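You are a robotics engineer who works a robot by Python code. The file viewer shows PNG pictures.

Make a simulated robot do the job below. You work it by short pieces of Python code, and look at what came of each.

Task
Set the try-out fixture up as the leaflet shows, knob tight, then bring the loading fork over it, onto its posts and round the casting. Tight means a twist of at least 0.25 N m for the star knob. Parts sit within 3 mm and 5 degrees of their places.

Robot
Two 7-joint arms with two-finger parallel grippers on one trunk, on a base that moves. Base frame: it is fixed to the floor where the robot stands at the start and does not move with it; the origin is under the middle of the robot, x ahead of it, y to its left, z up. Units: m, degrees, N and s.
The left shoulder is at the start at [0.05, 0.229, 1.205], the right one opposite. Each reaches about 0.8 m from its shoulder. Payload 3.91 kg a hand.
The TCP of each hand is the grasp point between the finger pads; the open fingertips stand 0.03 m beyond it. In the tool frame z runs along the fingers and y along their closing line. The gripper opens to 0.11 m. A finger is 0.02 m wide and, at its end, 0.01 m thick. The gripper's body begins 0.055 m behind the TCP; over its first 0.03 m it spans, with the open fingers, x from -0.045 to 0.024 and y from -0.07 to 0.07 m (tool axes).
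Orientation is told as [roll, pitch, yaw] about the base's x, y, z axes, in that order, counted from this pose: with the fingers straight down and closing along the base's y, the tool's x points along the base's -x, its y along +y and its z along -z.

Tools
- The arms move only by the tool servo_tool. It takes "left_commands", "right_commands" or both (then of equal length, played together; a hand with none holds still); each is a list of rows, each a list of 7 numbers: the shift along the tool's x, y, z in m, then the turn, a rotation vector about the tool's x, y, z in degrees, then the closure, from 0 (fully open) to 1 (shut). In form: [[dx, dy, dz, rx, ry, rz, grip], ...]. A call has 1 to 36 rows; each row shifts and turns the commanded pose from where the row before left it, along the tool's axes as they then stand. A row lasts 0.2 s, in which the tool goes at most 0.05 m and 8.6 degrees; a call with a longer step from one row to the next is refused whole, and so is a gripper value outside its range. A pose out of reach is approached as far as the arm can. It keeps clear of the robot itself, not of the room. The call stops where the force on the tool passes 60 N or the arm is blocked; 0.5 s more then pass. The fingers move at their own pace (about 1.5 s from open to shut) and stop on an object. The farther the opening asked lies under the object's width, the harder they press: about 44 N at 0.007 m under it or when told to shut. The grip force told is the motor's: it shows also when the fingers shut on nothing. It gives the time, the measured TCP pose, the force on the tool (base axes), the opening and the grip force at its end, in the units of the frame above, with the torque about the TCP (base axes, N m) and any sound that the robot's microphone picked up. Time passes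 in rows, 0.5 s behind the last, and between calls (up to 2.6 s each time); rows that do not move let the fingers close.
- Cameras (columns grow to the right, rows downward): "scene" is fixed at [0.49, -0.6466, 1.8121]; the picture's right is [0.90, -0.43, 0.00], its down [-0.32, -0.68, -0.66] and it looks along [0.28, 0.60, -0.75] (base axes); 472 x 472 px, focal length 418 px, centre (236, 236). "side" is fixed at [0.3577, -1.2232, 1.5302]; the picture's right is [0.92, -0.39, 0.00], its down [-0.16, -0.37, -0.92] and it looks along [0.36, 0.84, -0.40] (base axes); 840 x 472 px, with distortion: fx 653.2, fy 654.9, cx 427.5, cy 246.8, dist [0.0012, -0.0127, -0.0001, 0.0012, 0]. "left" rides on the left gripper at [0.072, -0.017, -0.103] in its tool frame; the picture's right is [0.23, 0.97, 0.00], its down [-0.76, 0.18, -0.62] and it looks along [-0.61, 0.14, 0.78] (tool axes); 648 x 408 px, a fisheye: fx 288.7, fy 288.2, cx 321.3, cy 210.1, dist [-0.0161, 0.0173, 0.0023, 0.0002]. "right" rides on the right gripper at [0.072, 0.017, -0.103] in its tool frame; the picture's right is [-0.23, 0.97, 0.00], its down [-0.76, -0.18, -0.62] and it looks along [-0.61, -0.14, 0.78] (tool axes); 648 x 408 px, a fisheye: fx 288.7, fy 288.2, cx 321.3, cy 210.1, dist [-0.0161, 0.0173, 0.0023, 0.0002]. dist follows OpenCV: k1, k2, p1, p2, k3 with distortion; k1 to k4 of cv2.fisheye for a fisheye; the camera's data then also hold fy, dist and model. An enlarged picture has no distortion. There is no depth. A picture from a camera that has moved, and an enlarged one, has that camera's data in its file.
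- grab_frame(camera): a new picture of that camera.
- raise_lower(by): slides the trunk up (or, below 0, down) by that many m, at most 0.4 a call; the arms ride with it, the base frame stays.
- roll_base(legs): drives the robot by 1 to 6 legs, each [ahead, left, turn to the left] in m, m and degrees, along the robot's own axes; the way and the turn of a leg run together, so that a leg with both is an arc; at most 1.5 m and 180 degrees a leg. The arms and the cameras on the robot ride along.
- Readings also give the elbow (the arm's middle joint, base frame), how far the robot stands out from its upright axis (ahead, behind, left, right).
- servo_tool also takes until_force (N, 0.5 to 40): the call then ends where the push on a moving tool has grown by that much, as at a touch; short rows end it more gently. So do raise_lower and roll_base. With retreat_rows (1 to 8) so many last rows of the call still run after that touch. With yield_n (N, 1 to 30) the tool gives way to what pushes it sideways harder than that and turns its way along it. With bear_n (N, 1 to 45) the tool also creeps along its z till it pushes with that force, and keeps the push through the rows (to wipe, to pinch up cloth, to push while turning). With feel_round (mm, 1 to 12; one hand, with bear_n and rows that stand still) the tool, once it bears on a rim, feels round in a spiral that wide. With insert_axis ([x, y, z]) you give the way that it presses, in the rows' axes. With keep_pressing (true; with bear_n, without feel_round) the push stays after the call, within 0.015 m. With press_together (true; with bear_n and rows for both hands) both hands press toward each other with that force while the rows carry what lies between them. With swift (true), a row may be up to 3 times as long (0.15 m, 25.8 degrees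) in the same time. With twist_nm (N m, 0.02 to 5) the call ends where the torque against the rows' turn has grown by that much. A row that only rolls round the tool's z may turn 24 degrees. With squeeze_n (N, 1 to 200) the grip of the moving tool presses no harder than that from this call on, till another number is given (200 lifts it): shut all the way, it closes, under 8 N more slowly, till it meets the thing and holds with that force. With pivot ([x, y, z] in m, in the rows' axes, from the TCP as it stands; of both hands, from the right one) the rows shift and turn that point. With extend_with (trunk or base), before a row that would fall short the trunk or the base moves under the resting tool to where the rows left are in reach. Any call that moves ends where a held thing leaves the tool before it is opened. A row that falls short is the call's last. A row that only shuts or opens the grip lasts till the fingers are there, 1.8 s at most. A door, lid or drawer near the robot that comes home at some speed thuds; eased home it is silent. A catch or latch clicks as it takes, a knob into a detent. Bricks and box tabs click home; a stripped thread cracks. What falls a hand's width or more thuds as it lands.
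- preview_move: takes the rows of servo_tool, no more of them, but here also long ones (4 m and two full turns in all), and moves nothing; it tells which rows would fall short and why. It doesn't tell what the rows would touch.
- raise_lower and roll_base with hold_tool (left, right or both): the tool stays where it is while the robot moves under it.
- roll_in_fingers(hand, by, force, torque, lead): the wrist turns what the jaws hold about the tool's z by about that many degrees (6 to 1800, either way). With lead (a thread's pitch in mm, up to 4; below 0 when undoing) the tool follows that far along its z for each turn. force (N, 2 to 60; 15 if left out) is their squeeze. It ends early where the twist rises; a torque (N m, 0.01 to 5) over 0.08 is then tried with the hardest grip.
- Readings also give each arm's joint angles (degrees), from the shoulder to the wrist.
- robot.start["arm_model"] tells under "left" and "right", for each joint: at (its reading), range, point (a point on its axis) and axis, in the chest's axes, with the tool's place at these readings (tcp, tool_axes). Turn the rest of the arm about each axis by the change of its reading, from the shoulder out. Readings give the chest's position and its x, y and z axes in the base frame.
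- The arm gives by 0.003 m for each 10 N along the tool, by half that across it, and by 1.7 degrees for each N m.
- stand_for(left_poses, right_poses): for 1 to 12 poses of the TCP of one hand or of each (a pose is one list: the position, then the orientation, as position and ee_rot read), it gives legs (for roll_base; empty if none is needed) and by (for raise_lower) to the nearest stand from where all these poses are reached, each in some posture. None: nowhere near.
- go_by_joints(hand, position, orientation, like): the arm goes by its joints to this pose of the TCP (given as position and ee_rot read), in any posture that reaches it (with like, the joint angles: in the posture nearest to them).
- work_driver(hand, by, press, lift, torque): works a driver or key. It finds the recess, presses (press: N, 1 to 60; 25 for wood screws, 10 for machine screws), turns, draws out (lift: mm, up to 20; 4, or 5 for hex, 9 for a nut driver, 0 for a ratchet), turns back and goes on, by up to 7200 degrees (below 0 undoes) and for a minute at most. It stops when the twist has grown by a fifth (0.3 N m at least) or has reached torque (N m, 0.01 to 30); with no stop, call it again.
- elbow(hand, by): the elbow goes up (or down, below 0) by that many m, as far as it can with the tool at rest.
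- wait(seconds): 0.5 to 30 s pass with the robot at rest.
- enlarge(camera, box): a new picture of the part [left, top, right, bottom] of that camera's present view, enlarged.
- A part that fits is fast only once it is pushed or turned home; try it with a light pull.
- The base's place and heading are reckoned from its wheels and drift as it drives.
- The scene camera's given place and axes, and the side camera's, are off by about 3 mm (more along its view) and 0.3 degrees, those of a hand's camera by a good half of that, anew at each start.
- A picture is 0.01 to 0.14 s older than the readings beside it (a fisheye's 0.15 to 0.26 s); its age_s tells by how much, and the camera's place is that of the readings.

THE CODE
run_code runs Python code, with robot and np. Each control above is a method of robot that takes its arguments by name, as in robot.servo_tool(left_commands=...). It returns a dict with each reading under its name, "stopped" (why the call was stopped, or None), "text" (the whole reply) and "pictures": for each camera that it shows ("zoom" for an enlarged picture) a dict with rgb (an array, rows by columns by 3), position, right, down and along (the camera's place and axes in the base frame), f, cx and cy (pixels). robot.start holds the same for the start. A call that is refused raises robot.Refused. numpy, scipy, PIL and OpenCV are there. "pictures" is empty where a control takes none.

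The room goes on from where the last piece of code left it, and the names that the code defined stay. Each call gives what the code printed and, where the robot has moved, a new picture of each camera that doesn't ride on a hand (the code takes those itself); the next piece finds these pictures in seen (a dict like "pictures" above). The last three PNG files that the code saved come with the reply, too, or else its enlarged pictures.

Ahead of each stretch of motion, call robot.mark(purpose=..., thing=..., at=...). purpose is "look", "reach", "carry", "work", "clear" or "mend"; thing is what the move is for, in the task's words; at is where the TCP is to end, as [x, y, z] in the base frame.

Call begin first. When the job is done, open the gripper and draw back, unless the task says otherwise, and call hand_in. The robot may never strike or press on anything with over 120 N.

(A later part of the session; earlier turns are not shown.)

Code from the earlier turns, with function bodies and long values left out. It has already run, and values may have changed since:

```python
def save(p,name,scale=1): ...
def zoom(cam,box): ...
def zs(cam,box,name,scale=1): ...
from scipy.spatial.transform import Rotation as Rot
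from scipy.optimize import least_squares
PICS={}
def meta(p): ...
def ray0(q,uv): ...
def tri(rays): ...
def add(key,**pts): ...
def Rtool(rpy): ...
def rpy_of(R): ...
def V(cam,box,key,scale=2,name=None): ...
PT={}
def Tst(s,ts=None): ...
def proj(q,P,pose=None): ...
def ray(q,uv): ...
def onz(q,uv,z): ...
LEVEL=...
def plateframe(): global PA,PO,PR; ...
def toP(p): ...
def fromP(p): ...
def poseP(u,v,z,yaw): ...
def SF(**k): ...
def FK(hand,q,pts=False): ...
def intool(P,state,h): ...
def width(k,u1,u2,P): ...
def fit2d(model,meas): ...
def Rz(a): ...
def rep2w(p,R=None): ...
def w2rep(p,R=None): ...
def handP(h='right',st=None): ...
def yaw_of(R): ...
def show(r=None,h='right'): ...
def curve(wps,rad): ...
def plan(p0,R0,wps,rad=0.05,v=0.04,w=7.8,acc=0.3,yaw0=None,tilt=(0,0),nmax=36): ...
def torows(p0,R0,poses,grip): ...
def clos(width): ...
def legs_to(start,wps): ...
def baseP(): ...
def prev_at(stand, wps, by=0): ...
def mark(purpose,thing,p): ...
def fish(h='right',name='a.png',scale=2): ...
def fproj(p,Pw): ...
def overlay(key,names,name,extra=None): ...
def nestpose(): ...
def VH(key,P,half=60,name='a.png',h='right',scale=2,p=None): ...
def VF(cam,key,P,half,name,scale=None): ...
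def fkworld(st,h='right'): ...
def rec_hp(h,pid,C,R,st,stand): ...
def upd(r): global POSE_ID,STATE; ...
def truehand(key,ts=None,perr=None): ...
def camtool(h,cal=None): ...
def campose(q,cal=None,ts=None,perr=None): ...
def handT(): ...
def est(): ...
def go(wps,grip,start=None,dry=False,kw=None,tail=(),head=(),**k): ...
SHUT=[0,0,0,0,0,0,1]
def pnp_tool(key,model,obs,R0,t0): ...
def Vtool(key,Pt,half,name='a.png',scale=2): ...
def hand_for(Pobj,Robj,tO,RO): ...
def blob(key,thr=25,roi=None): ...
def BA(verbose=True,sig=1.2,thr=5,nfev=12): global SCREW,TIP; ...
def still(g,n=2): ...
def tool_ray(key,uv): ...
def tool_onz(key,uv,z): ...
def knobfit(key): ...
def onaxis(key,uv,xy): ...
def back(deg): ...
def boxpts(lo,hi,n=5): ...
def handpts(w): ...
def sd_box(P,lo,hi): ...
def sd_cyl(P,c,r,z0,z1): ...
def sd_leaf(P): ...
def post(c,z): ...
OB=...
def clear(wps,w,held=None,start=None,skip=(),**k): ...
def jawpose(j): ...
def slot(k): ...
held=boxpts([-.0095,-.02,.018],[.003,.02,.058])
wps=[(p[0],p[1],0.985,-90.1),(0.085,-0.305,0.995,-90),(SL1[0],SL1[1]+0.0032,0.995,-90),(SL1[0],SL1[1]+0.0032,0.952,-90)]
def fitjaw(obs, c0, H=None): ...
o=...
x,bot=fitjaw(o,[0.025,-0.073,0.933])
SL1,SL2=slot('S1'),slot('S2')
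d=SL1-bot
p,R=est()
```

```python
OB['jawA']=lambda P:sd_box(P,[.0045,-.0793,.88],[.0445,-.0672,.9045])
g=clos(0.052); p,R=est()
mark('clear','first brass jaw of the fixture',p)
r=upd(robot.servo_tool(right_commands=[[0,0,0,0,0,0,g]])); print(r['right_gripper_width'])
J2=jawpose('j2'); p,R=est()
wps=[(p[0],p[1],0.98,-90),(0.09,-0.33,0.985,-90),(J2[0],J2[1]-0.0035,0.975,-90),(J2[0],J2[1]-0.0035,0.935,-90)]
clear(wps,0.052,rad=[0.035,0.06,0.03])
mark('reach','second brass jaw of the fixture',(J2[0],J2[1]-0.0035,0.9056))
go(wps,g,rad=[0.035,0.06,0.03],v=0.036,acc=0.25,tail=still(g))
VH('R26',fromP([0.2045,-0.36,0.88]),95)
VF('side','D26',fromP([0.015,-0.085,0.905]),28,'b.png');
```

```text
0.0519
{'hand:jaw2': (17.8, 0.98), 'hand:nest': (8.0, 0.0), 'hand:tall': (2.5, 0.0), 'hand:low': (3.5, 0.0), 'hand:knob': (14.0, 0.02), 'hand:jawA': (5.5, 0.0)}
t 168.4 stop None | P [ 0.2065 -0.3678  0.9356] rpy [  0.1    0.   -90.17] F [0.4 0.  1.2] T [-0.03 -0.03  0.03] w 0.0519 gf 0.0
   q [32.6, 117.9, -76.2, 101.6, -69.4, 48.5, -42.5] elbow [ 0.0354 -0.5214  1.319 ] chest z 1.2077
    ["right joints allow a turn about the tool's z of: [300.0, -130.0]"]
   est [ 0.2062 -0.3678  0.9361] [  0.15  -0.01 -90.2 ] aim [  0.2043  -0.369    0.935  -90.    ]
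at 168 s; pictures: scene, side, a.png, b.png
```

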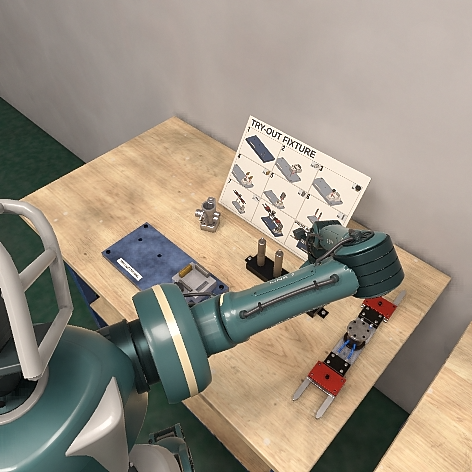

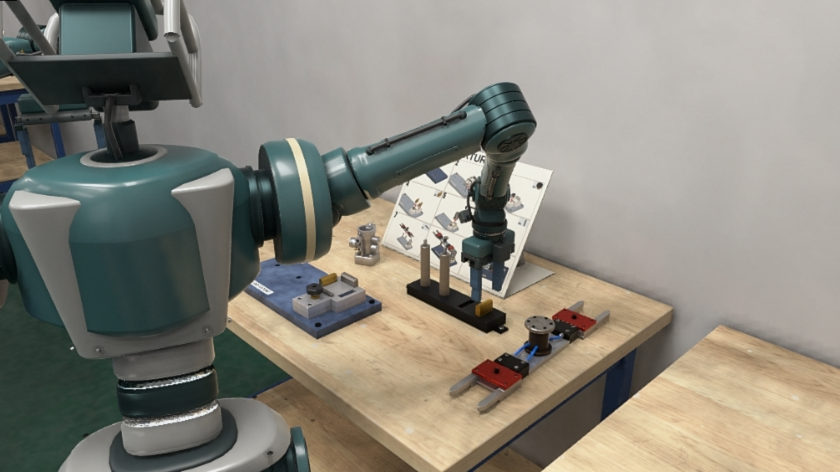

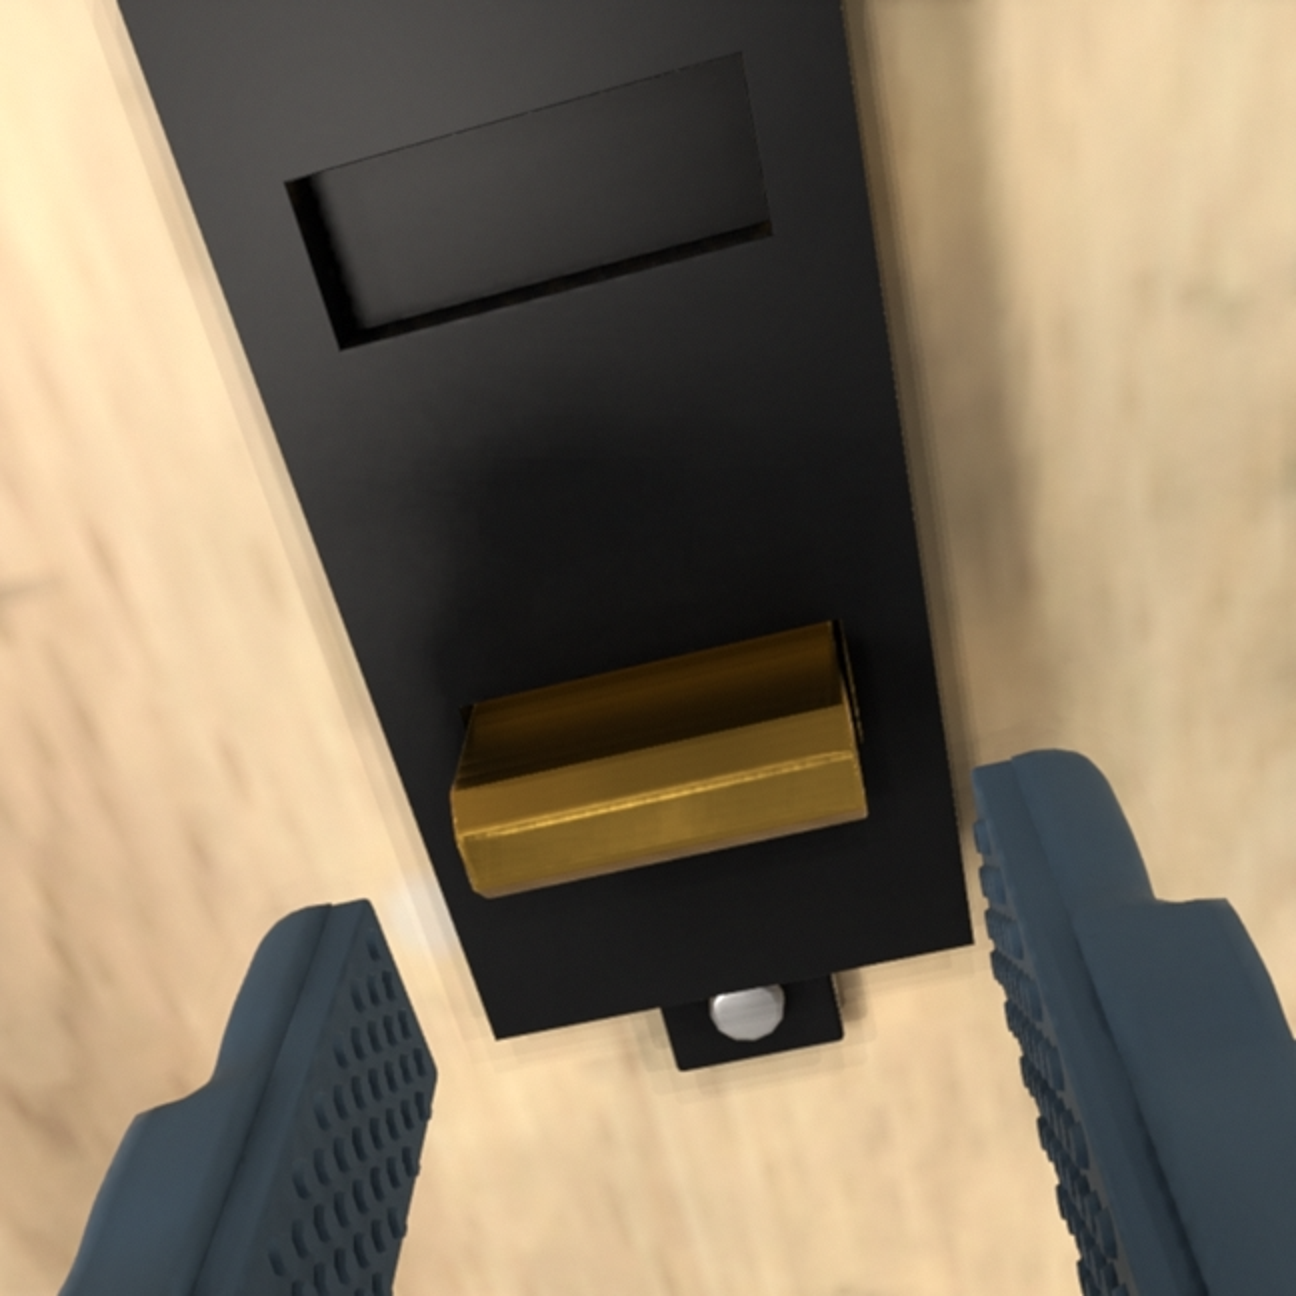

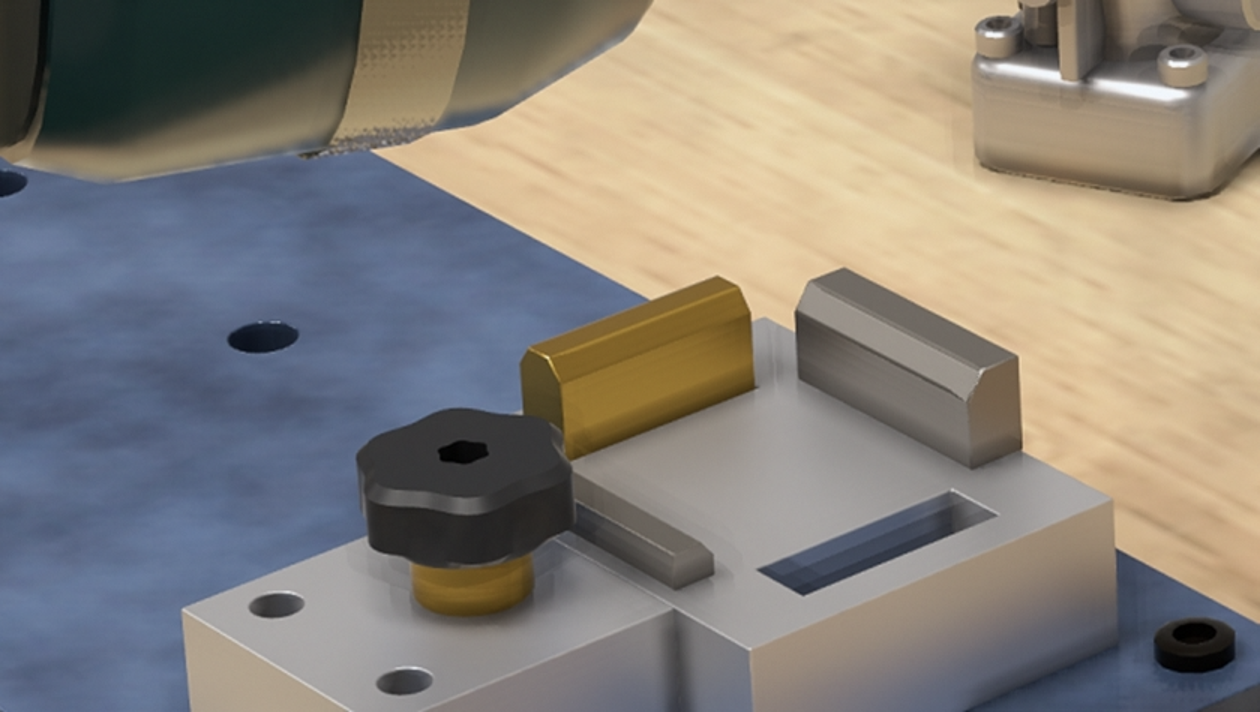

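```python
add('R26',j2e=(451,790),j2a=(457,839),j2b=(474,888),j2c=(858,753),j2d=(867,814),rFR=(496,1040),rBR=(974,944),rsR=(747,1011)); PICS['R26']['sig']=2
BA(); J2=jawpose('j2'); p,R=est(); print(J2,p,rpy_of(R))
go([(J2[0],J2[1]-0.0035,0.921,-90.0),(J2[0],J2[1]-0.0035,0.9058,-90.0)],lambda n:[g]*(n-1)+[clos(0.047)],v=0.012,rad=0.008,tail=[SHUT,SHUT])
Vtool('R27',[0.003,0,0.03],65);
```

```text
cost 158.1 rms 0.92 tip [0.0095 0.0008 0.0306] TS [ 0.0026 -0.0168 -0.0005] right [ 0.  -0.8  3. ] [-0.02 -0.08  0.19]
('right', 21) true-cam [ 1.05 -0.48  0.19] [-0.012  0.015 -0.025] true-tcp [ 0.37 -0.16  1.09]
('right', 23) true-cam [-0.48  0.07 -0.23] [-0.022  0.005  0.041] true-tcp [ 0.52 -0.34  0.56]
('right', 26) true-cam [ 0.4   0.11 -1.23] [-0.007  0.038  0.036] true-tcp [-0.18 -0.28 -0.16]
[(('j2b', 'S_jaw'), array([-4.9, -1.9]))]
[ 0.2042 -0.3655  0.8871] [ 0.2062 -0.368   0.9354] [  0.134   -0.0072 -90.1846]
t 170.6 stop None | P [ 0.2043 -0.3698  0.9056] rpy [ -0.2   -0.3  -89.67] F [-0.5  0.5 -0.3] T [ 0.01 -0.05 -0.01] w 0.0389 gf 44.0
   q [32.9, 114.3, -79.4, 100.2, -71.8, 45.8, -41.6] elbow [ 0.0442 -0.5204  1.3008] chest z 1.207
    ["right joints allow a turn about the tool's z of: [310.0, -130.0]"]
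   est [ 0.2039 -0.3696  0.906 ] [ -0.17  -0.39 -89.68] aim [  0.2042  -0.369    0.9058 -90.    ]
at 171 s; pictures: scene, side, a.png
```

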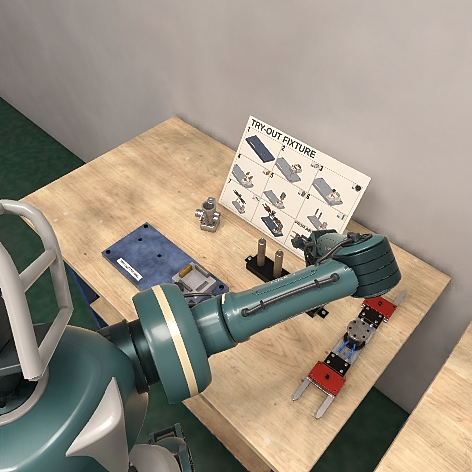

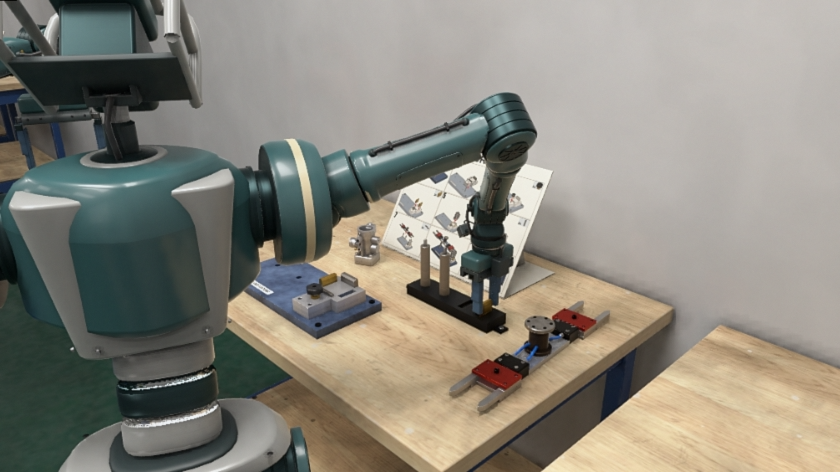

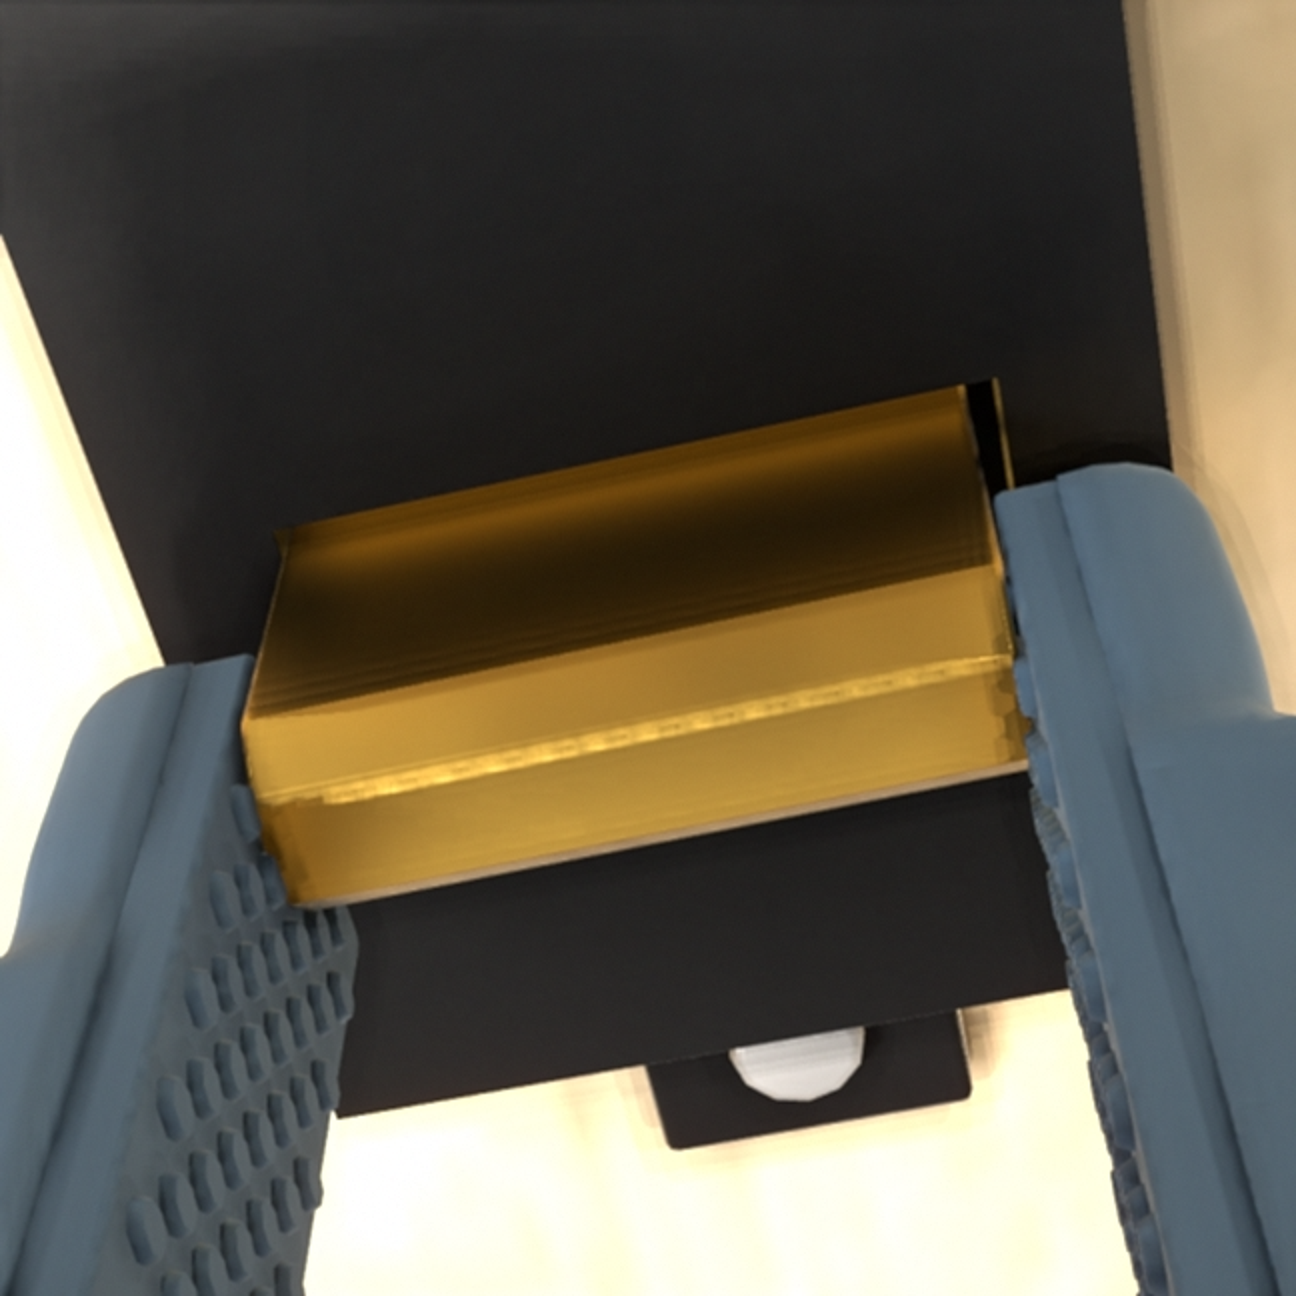

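```python
SL2=slot('S2'); p,R=est(); held=boxpts([-.002,-.02,.018],[.0105,.02,.051]); OB.pop('jaw2')
wps=[(p[0],p[1],0.975,-89.8),(0.085,-0.33,0.985,-90),(SL2[0],SL2[1]-0.004,0.985,-90),(SL2[0],SL2[1]-0.004,0.946,-90)]
clear(wps,0.04,held,rad=[0.04,0.06,0.03],skip=('rack','table'))
mark('carry','second brass jaw of the fixture',(SL2[0],SL2[1]-0.004,0.924))
go(wps,1,rad=[0.04,0.06,0.03],v=0.034,acc=0.2,tail=still(1))
Vtool('R28',[0.008,0,0.045],75,'a.png'); Vtool('R28w',[0.025,0,0.055],140,'b.png')
VF('side','D28',fromP([0.02,-0.125,0.905]),28,'c.png');
```

```text
{'hand:post2': (28.7, 0.0), 'hand:nest': (28.3, 0.98), 'hand:tall': (11.0, 0.98), 'hand:low': (22.7, 0.98), 'hand:knob': (19.1, 0.98), 'held:nest': (8.3, 0.98), 'held:tall': (7.8, 0.94), 'held:low': (7.6, 0.98), 'held:knob': (26.6, 0.94)}
t 174.5 stop None | P [ 0.0257 -0.1424  0.9451] rpy [  0.     0.4  -90.27] F [-0.6  0.1 -1.9] T [0.   0.01 0.  ] w 0.0389 gf 44.1
   q [17.4, 79.1, -27.2, 124.3, -104.0, 87.7, 16.9] elbow [ 0.0924 -0.4374  1.1501] chest z 1.2093
    ["right joints allow a turn about the tool's z of: [160.0, -190.0]"]
   est [ 0.0249 -0.1425  0.9458] [ -0.07   0.39 -90.21] aim [  0.0246  -0.1429   0.946  -90.    ]
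at 175 s; pictures: scene, side, a.png, b.png, c.png
```

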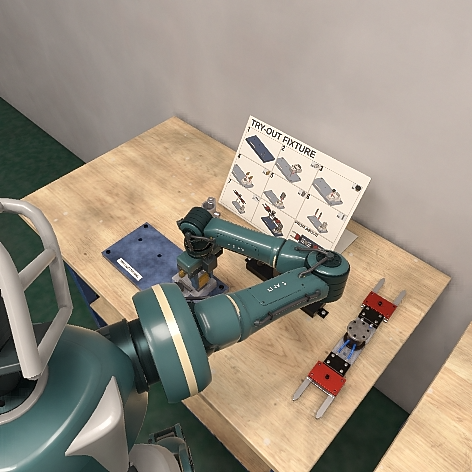

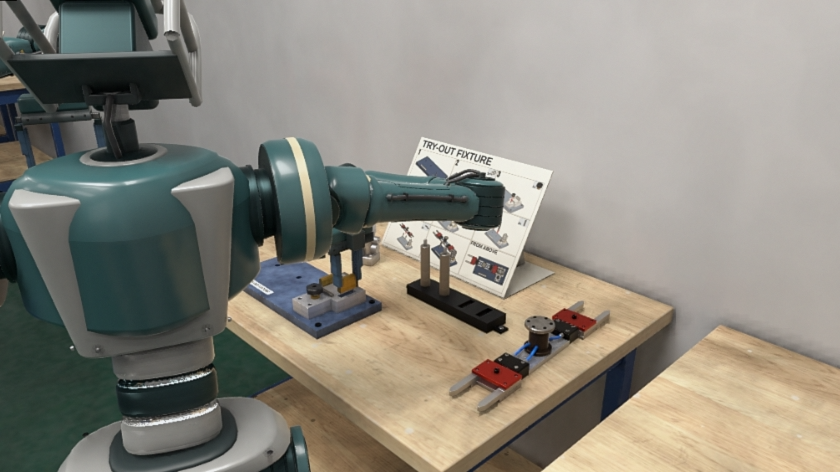

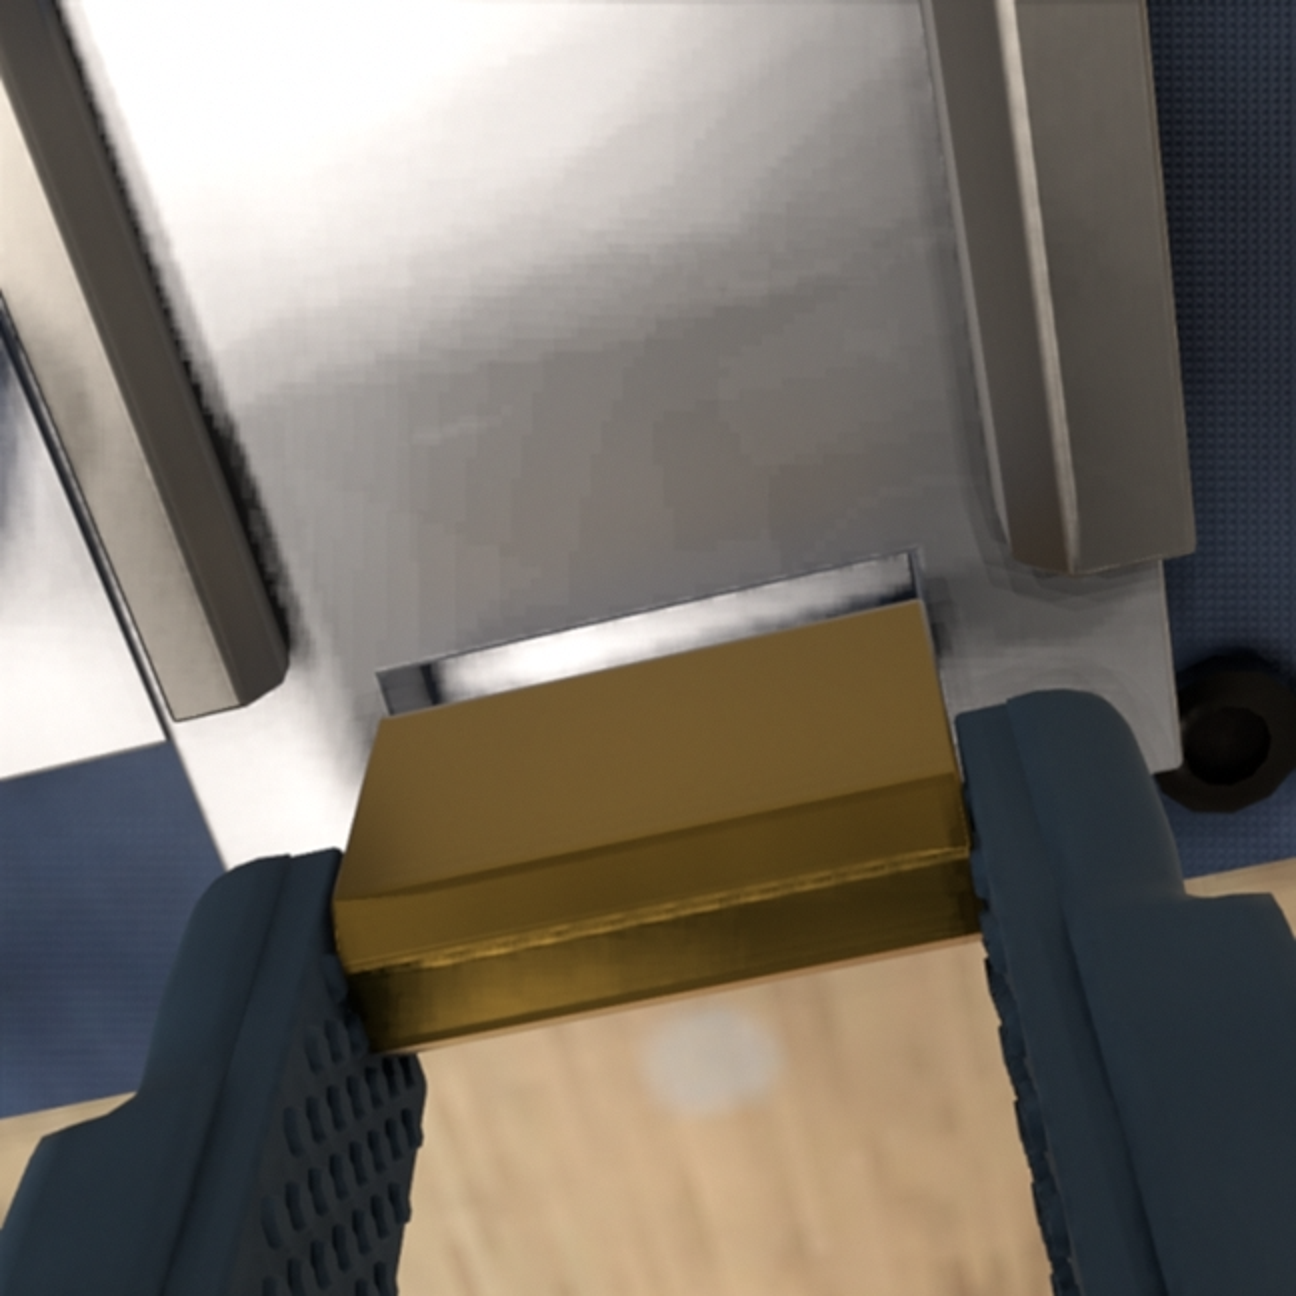

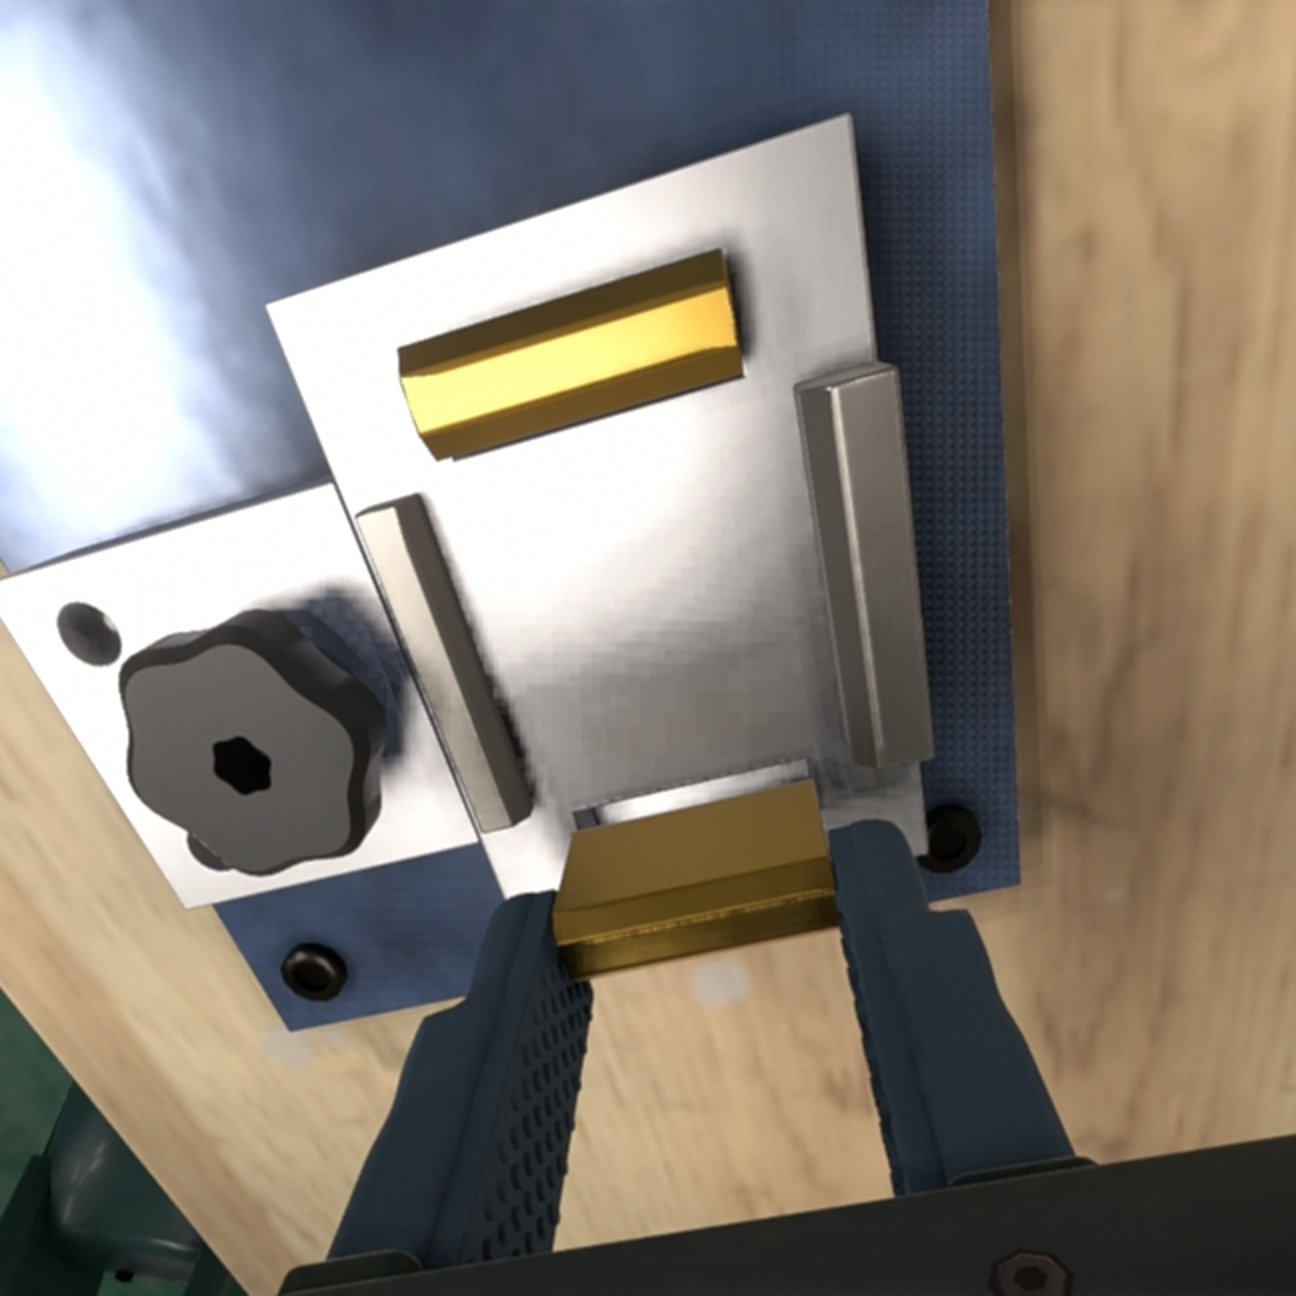

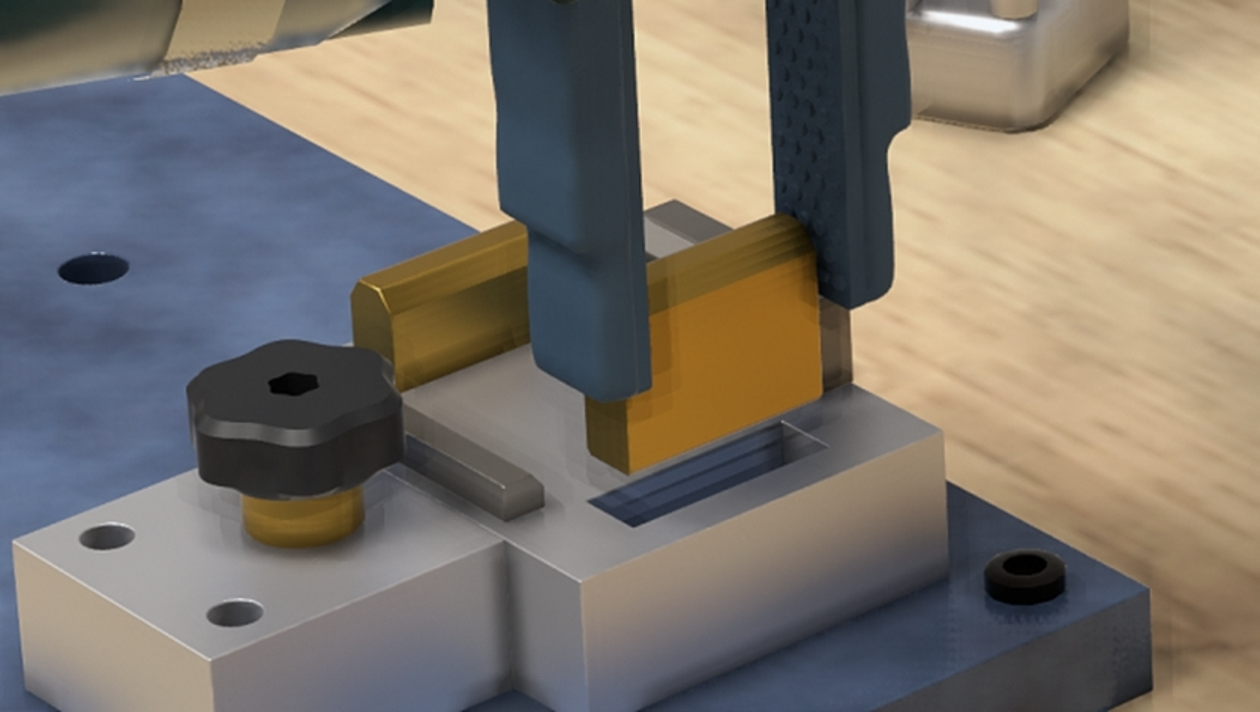

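```python
add('R28',S2d=(375,673),S2a=(920,548),NB=(1183,767)); PICS['R28']['sig']=2
add('R28w',NC=(266,304),NA=(852,114),Nh1=(89,633.5),NF=(187,908),pFR=(290,1031),pBR=(1019,884),knobF=(242,766)); PICS['R28w']['sig']=1.3
add('D28',S2a=(783,421),S2b=(829,447),S2c=(633,527),S2d=(586,501),NB=(943,430),ND=(581,582),NF=(211,660),knobF=(294,384)); PICS['D28']['sig']=1.5
BA()
o=[('R28',(-1,1,'b'),(381,720)),('R28',(1,1,'b'),(919,600)),('R28',(-1,1,'s'),(335,903)),('R28',(1,1,'s'),(958,772)),('R28',(-1,1,'t'),(349,975)),('R28',(1,1,'t'),(970,848)),('R28',(-1,-1,'t'),(373,1050)),('R28',(1,-1,'t'),(982,931)),
   ('D28',(-1,1,'b'),(589,453)),('D28',(-1,-1,'b'),(628,475)),('D28',(1,-1,'b'),(823,398)),('D28',(1,-1,'s'),(816,252))]
x,bot=fitjaw(o,[0.025,-0.139,0.926])
SL2=slot('S2'); p,R=est(); print('slot',SL2,[toP(PT['S2'+c])[:2] for c in 'abcd'],'hand',p,rpy_of(R),'knob',toP(PT['knobF']))
```

```text
cost 166.0 rms 0.93 tip [0.0095 0.0008 0.0306] TS [ 0.0026 -0.0169 -0.0004] right [ 0.  -0.8  3. ] [-0.03 -0.09  0.19]
('right', 23) true-cam [-0.46  0.08 -0.2 ] [-0.021  0.009  0.037] true-tcp [ 0.54 -0.34  0.59]
('right', 26) true-cam [ 0.4   0.11 -1.2 ] [-0.007  0.038  0.036] true-tcp [-0.18 -0.28 -0.13]
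('right', 28) true-cam [ 0.65  0.38 -1.37] [ 0.023 -0.047 -0.015] true-tcp [-0.82 -0.4   0.07]
[(('j2b', 'S_jaw'), array([-4.8, -1.9]))]
top [ 0.0248 -0.1388  0.9262] rot [ 0.67 -0.28  0.09] H 30.7 bottom [ 0.0249 -0.1384  0.8955] res [-0.7  0.2  1.8 -0.2 -1.3 -0.4  0.2 -0.7 -4.  -0.3  0.2 -1.4 -0.4  2.8  1.7  1.3 -1.  -0.9  2.8  1.3  0.7  0.1  1.3  1.8  1.  -0.4 -0.1]
slot [ 0.0247 -0.1388  0.8867] [array([ 0.0454, -0.1321]), array([ 0.0453, -0.1453]), array([ 0.0041, -0.1453]), array([ 0.0039, -0.1324])] hand [ 0.0249 -0.1425  0.9452] [ -0.058    0.3956 -90.1905] knob [-0.0332 -0.1059  0.9117]
at 175 s; pictures: none, as the robot has not moved
```

```python
d=SL2-bot; p,R=est()
go([(p[0]+d[0]*0.7,p[1]+d[1]*0.7,0.940,-90.1),(p[0]+d[0]*0.7,p[1]+d[1]*0.7,0.919,-90.1)],1,v=0.0035,acc=0.5,rad=0.003,tilt=(-0.15,0.45),kw=dict(until_force=6))
VF('side','D29',fromP([0.02,-0.125,0.905]),28,'a.png');
```

```text
t 177.1 stop stopped in row 10 (right hand): the force on the tool changed by as much as was asked; the commanded pose now lies on the row's line, as far along as the tool got | P [ 0.025  -0.143   0.9232] rpy [ -0.4    0.   -90.16] F [-0.4  0.6  0.9] T [ 0.02 -0.04 -0.03] w 0.0389 gf 43.7
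   q [15.7, 77.5, -29.0, 122.7, -106.8, 85.8, 16.3] elbow [ 0.0903 -0.4323  1.1395] chest z 1.2093
    ["right joints allow a turn about the tool's z of: [170.0, -190.0]", "stopped in row 10 (right hand): the force on the tool changed by as much as was asked; the commanded pose now lies on the row's line, as far along as the tool got"]
   est [ 0.0252 -0.1429  0.9232] [ -0.3   -0.02 -90.16] aim [  0.0247  -0.1427   0.919  -90.1   ]
at 177 s; pictures: scene, side, a.png
```

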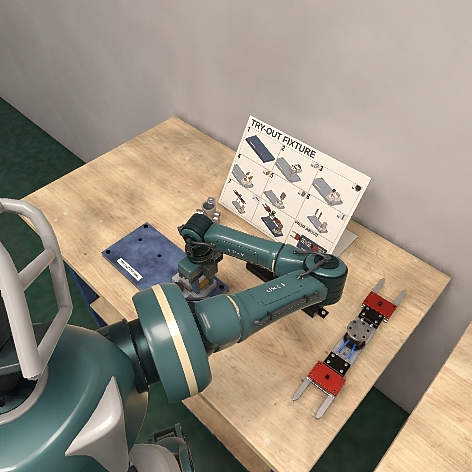

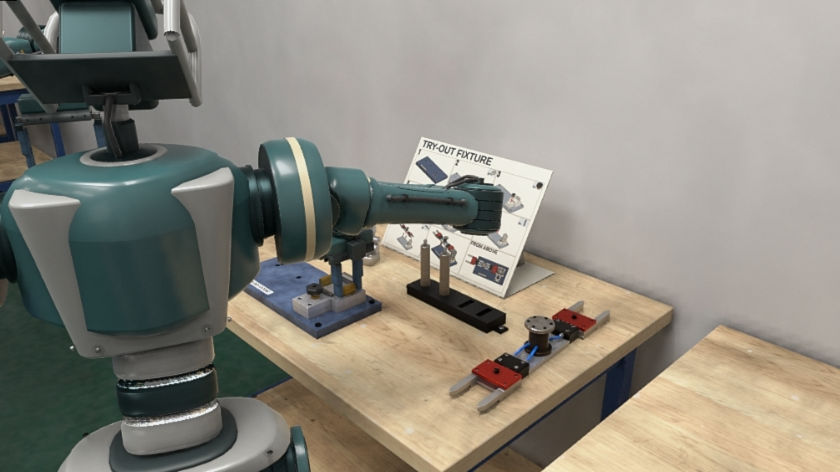

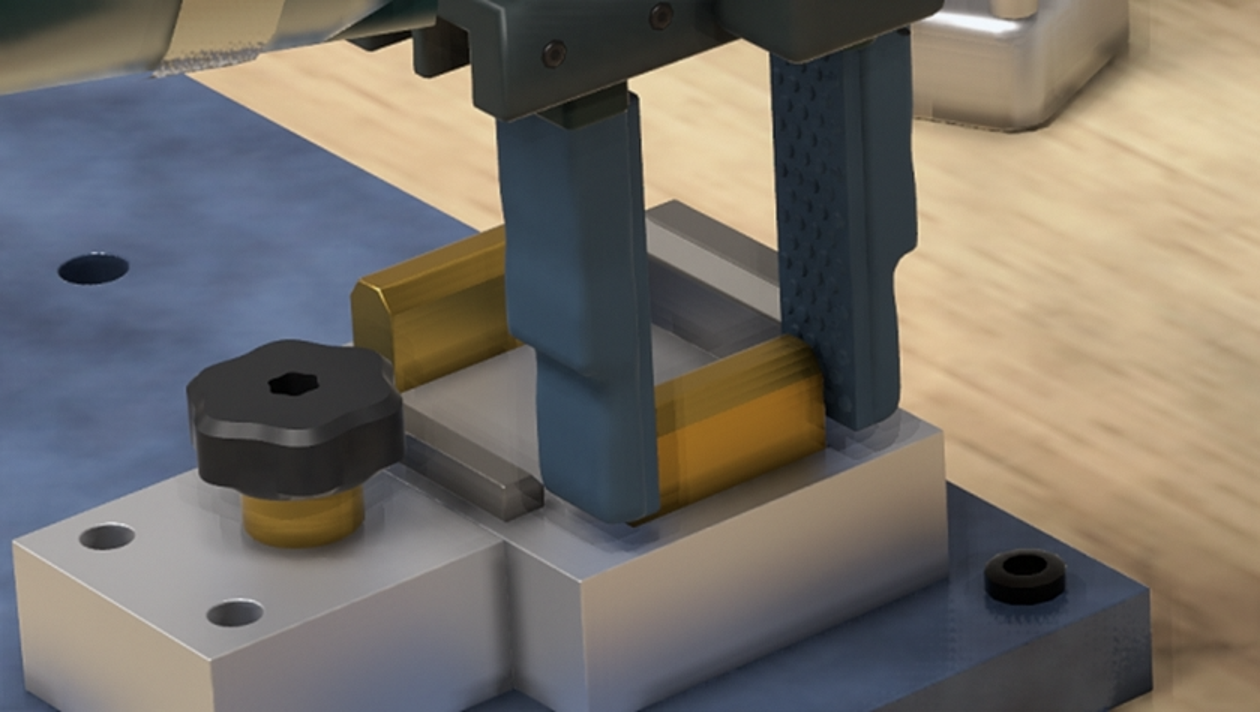

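```python
ZT=np.mean([PT[n][2] for n in LEVEL[1]]); print(ZT)
E={'front':[('D_cast',(475,616)),('D_cast',(560,628)),('D_cast',(660,641)),('S_cast',(430,980)),('S_cast',(560,1011)),('S_cast',(720,1048)),('L_cast',(290,338)),('L_cast',(400,280)),('L_cast',(520,213)),('R6_a',(322,60)),('R6_a',(308,170)),('R6_a',(296,285))],
   'right':[('D_cast',(715,626)),('D_cast',(750,596)),('D_cast',(778,569)),('S_cast',(795,1010)),('S_cast',(830,935)),('S_cast',(870,845))],
   'left':[('L_cast',(620,237)),('L_cast',(690,322)),('L_cast',(750,395))]}
CR=toP(PT['cRim']); print(CR); CA=26.4
for k,v in E.items():
    print(k,[(a[0],np.round(((toP(onz(*a,ZT+0.0005))-CR)@Rz(CA))[:2]*1000,1).tolist()) for a in v])
for n in PT:
    if n[0]=='c': print(n,np.round(((toP(PT[n])-CR)@Rz(CA))*1000,1))
VF('side','D29c',fromP([0.22,0.036,0.885]),28,'a.png'); VF('scene','S29c',fromP([0.22,0.036,0.885]),24,'b.png');
```

```text
0.8395854351108735
[0.2212 0.0358 0.929 ]
front [('D_cast', [-28.0, 18.7]), ('D_cast', [-27.4, 0.8]), ('D_cast', [-26.3, -19.8]), ('S_cast', [-25.0, 20.2]), ('S_cast', [-25.2, 2.6]), ('S_cast', [-25.3, -19.0]), ('L_cast', [-25.7, -17.0]), ('L_cast', [-25.5, -0.2]), ('L_cast', [-25.8, 18.0]), ('R6_a', [-26.6, -15.8]), ('R6_a', [-26.4, -0.7]), ('R6_a', [-26.4, 16.6])]
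right [('D_cast', [-16.5, -27.1]), ('D_cast', [-1.6, -28.0]), ('D_cast', [11.8, -28.2]), ('S_cast', [-16.4, -26.0]), ('S_cast', [-2.9, -26.2]), ('S_cast', [13.5, -26.1])]
left [('L_cast', [-15.7, 26.1]), ('L_cast', [0.4, 25.9]), ('L_cast', [14.7, 25.7])]
cRim [0. 0. 0.]
cTop [33.1  3.5 -0.8]
cB1 [ -5.6 -35.4 -25.9]
cT1 [-36.1   6.5 -20.7]
cT2 [-36.1   4.5 -42.7]
cRing [-21.9  10.1  -8.8]
cS1 [-19.8  20.2 -60.7]
cS2 [-19.9 -19.3 -61.1]
cBr [-20.4  23.4 -53.3]
cRod [-39.2  16.5 -29.7]
at 177 s; pictures: a.png, b.png
```

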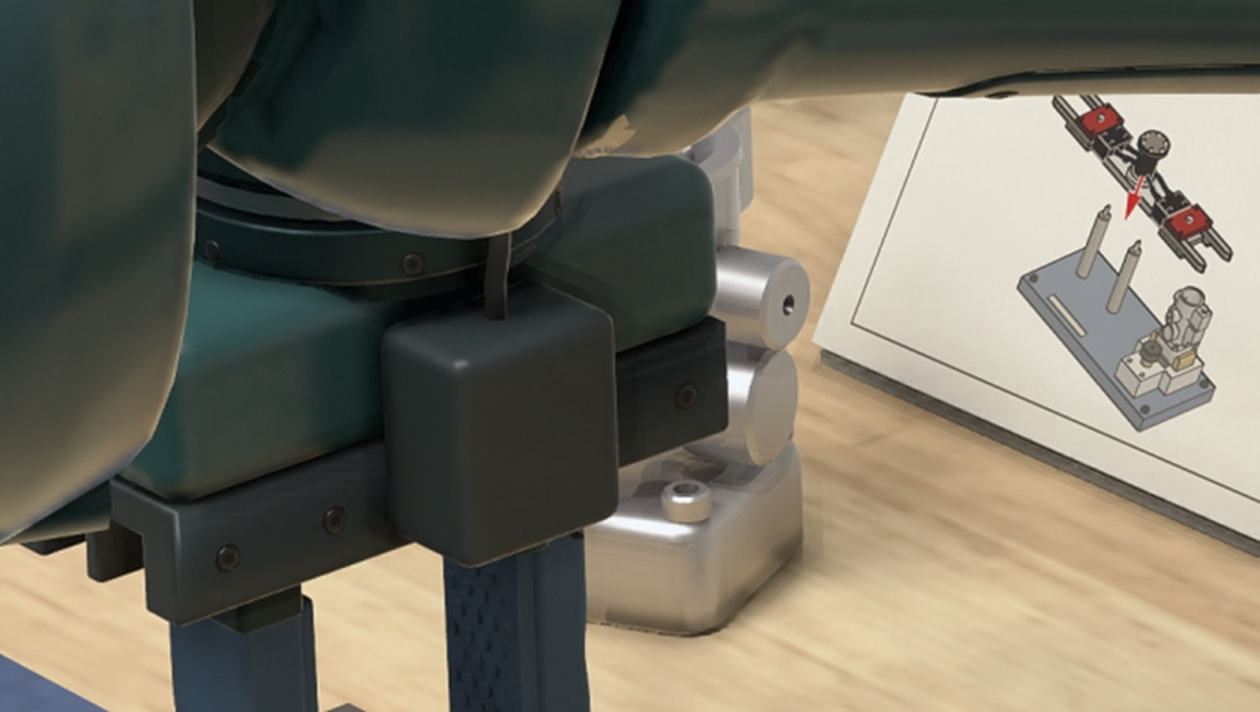

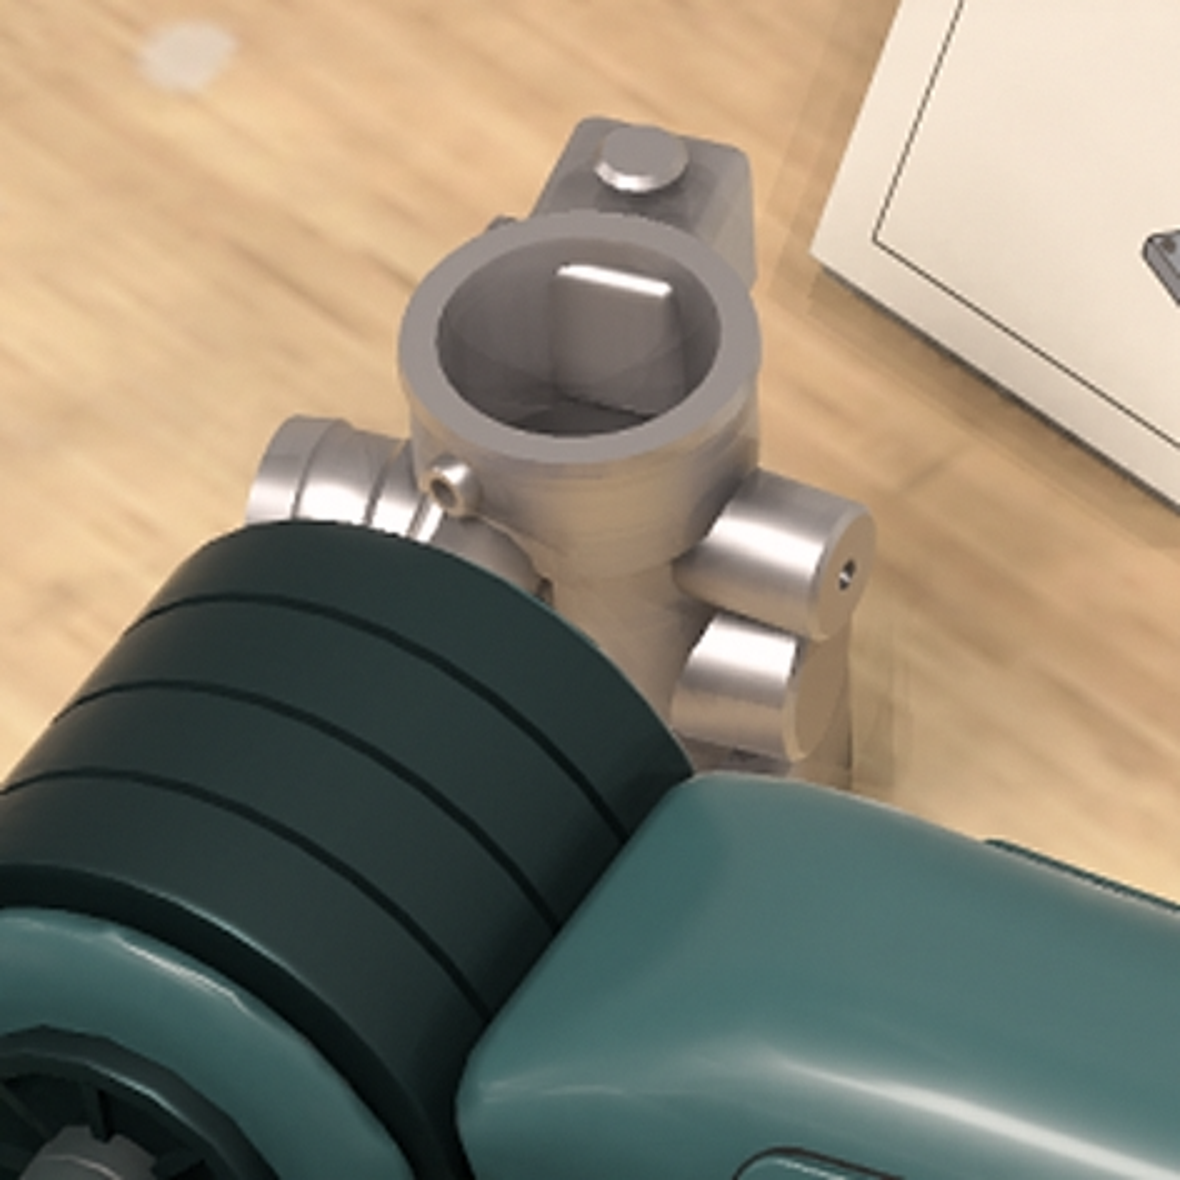

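```python
OB['jawB']=lambda P:sd_box(P,[.0045,-.145,.88],[.0445,-.1328,.9045])
g=clos(0.052); p,R=est()
mark('clear','second brass jaw of the fixture',p)
r=upd(robot.servo_tool(right_commands=[[0,0,0,0,0,0,g]])); print(r['right_gripper_width'])
p,R=est(); CA=26.3; g2=clos(0.062)
wps=[(p[0],p[1],0.985,-90),(0.12,-0.05,1.02,-30),(CR[0],CR[1],1.015,CA-3),(CR[0],CR[1],0.98,CA)]
clear(wps,0.056,rad=[0.035,0.06,0.025],yaw0=-90)
go(wps,g2,dry=True,rad=[0.035,0.06,0.025],yaw0=-90)
mark('reach','casting',(CR[0],CR[1],0.9466))
go(wps,lambda n:[g]*4+[g2]*(n-4),rad=[0.035,0.06,0.025],v=0.036,acc=0.25,yaw0=-90,tail=still(g2))
VH('R31',fromP([CR[0],CR[1],0.9]),95)
VF('side','D31',fromP([0.02,-0.125,0.905]),28,'b.png');
```

```text
0.052
{'hand:cast': (19.0, 0.98), 'hand:nest': (6.8, 0.0), 'hand:tall': (3.3, 0.03), 'hand:low': (3.4, 0.0), 'hand:knob': (13.7, 0.0), 'hand:jawB': (7.4, 0.0)}
20 rows; every row is in reach
t 182.4 stop None | P [0.2209 0.0375 0.9791] rpy [-0.3   0.2  26.74] F [ 0.4 -0.3 -0.7] T [-0.04 -0.01  0.04] w 0.0619 gf 0.0
   q [71.4, 43.2, -53.2, 44.1, -116.6, 96.4, -143.5] elbow [ 0.0717 -0.2192  1.1455] chest z 1.2107
    ["right joints allow a turn about the tool's z of: [330.0, -30.0]"]
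   est [0.2203 0.0366 0.9794] [-0.27  0.22 26.66] aim [ 0.2212  0.0358  0.98   26.3   ]
at 182 s; pictures: scene, side, a.png, b.png
```

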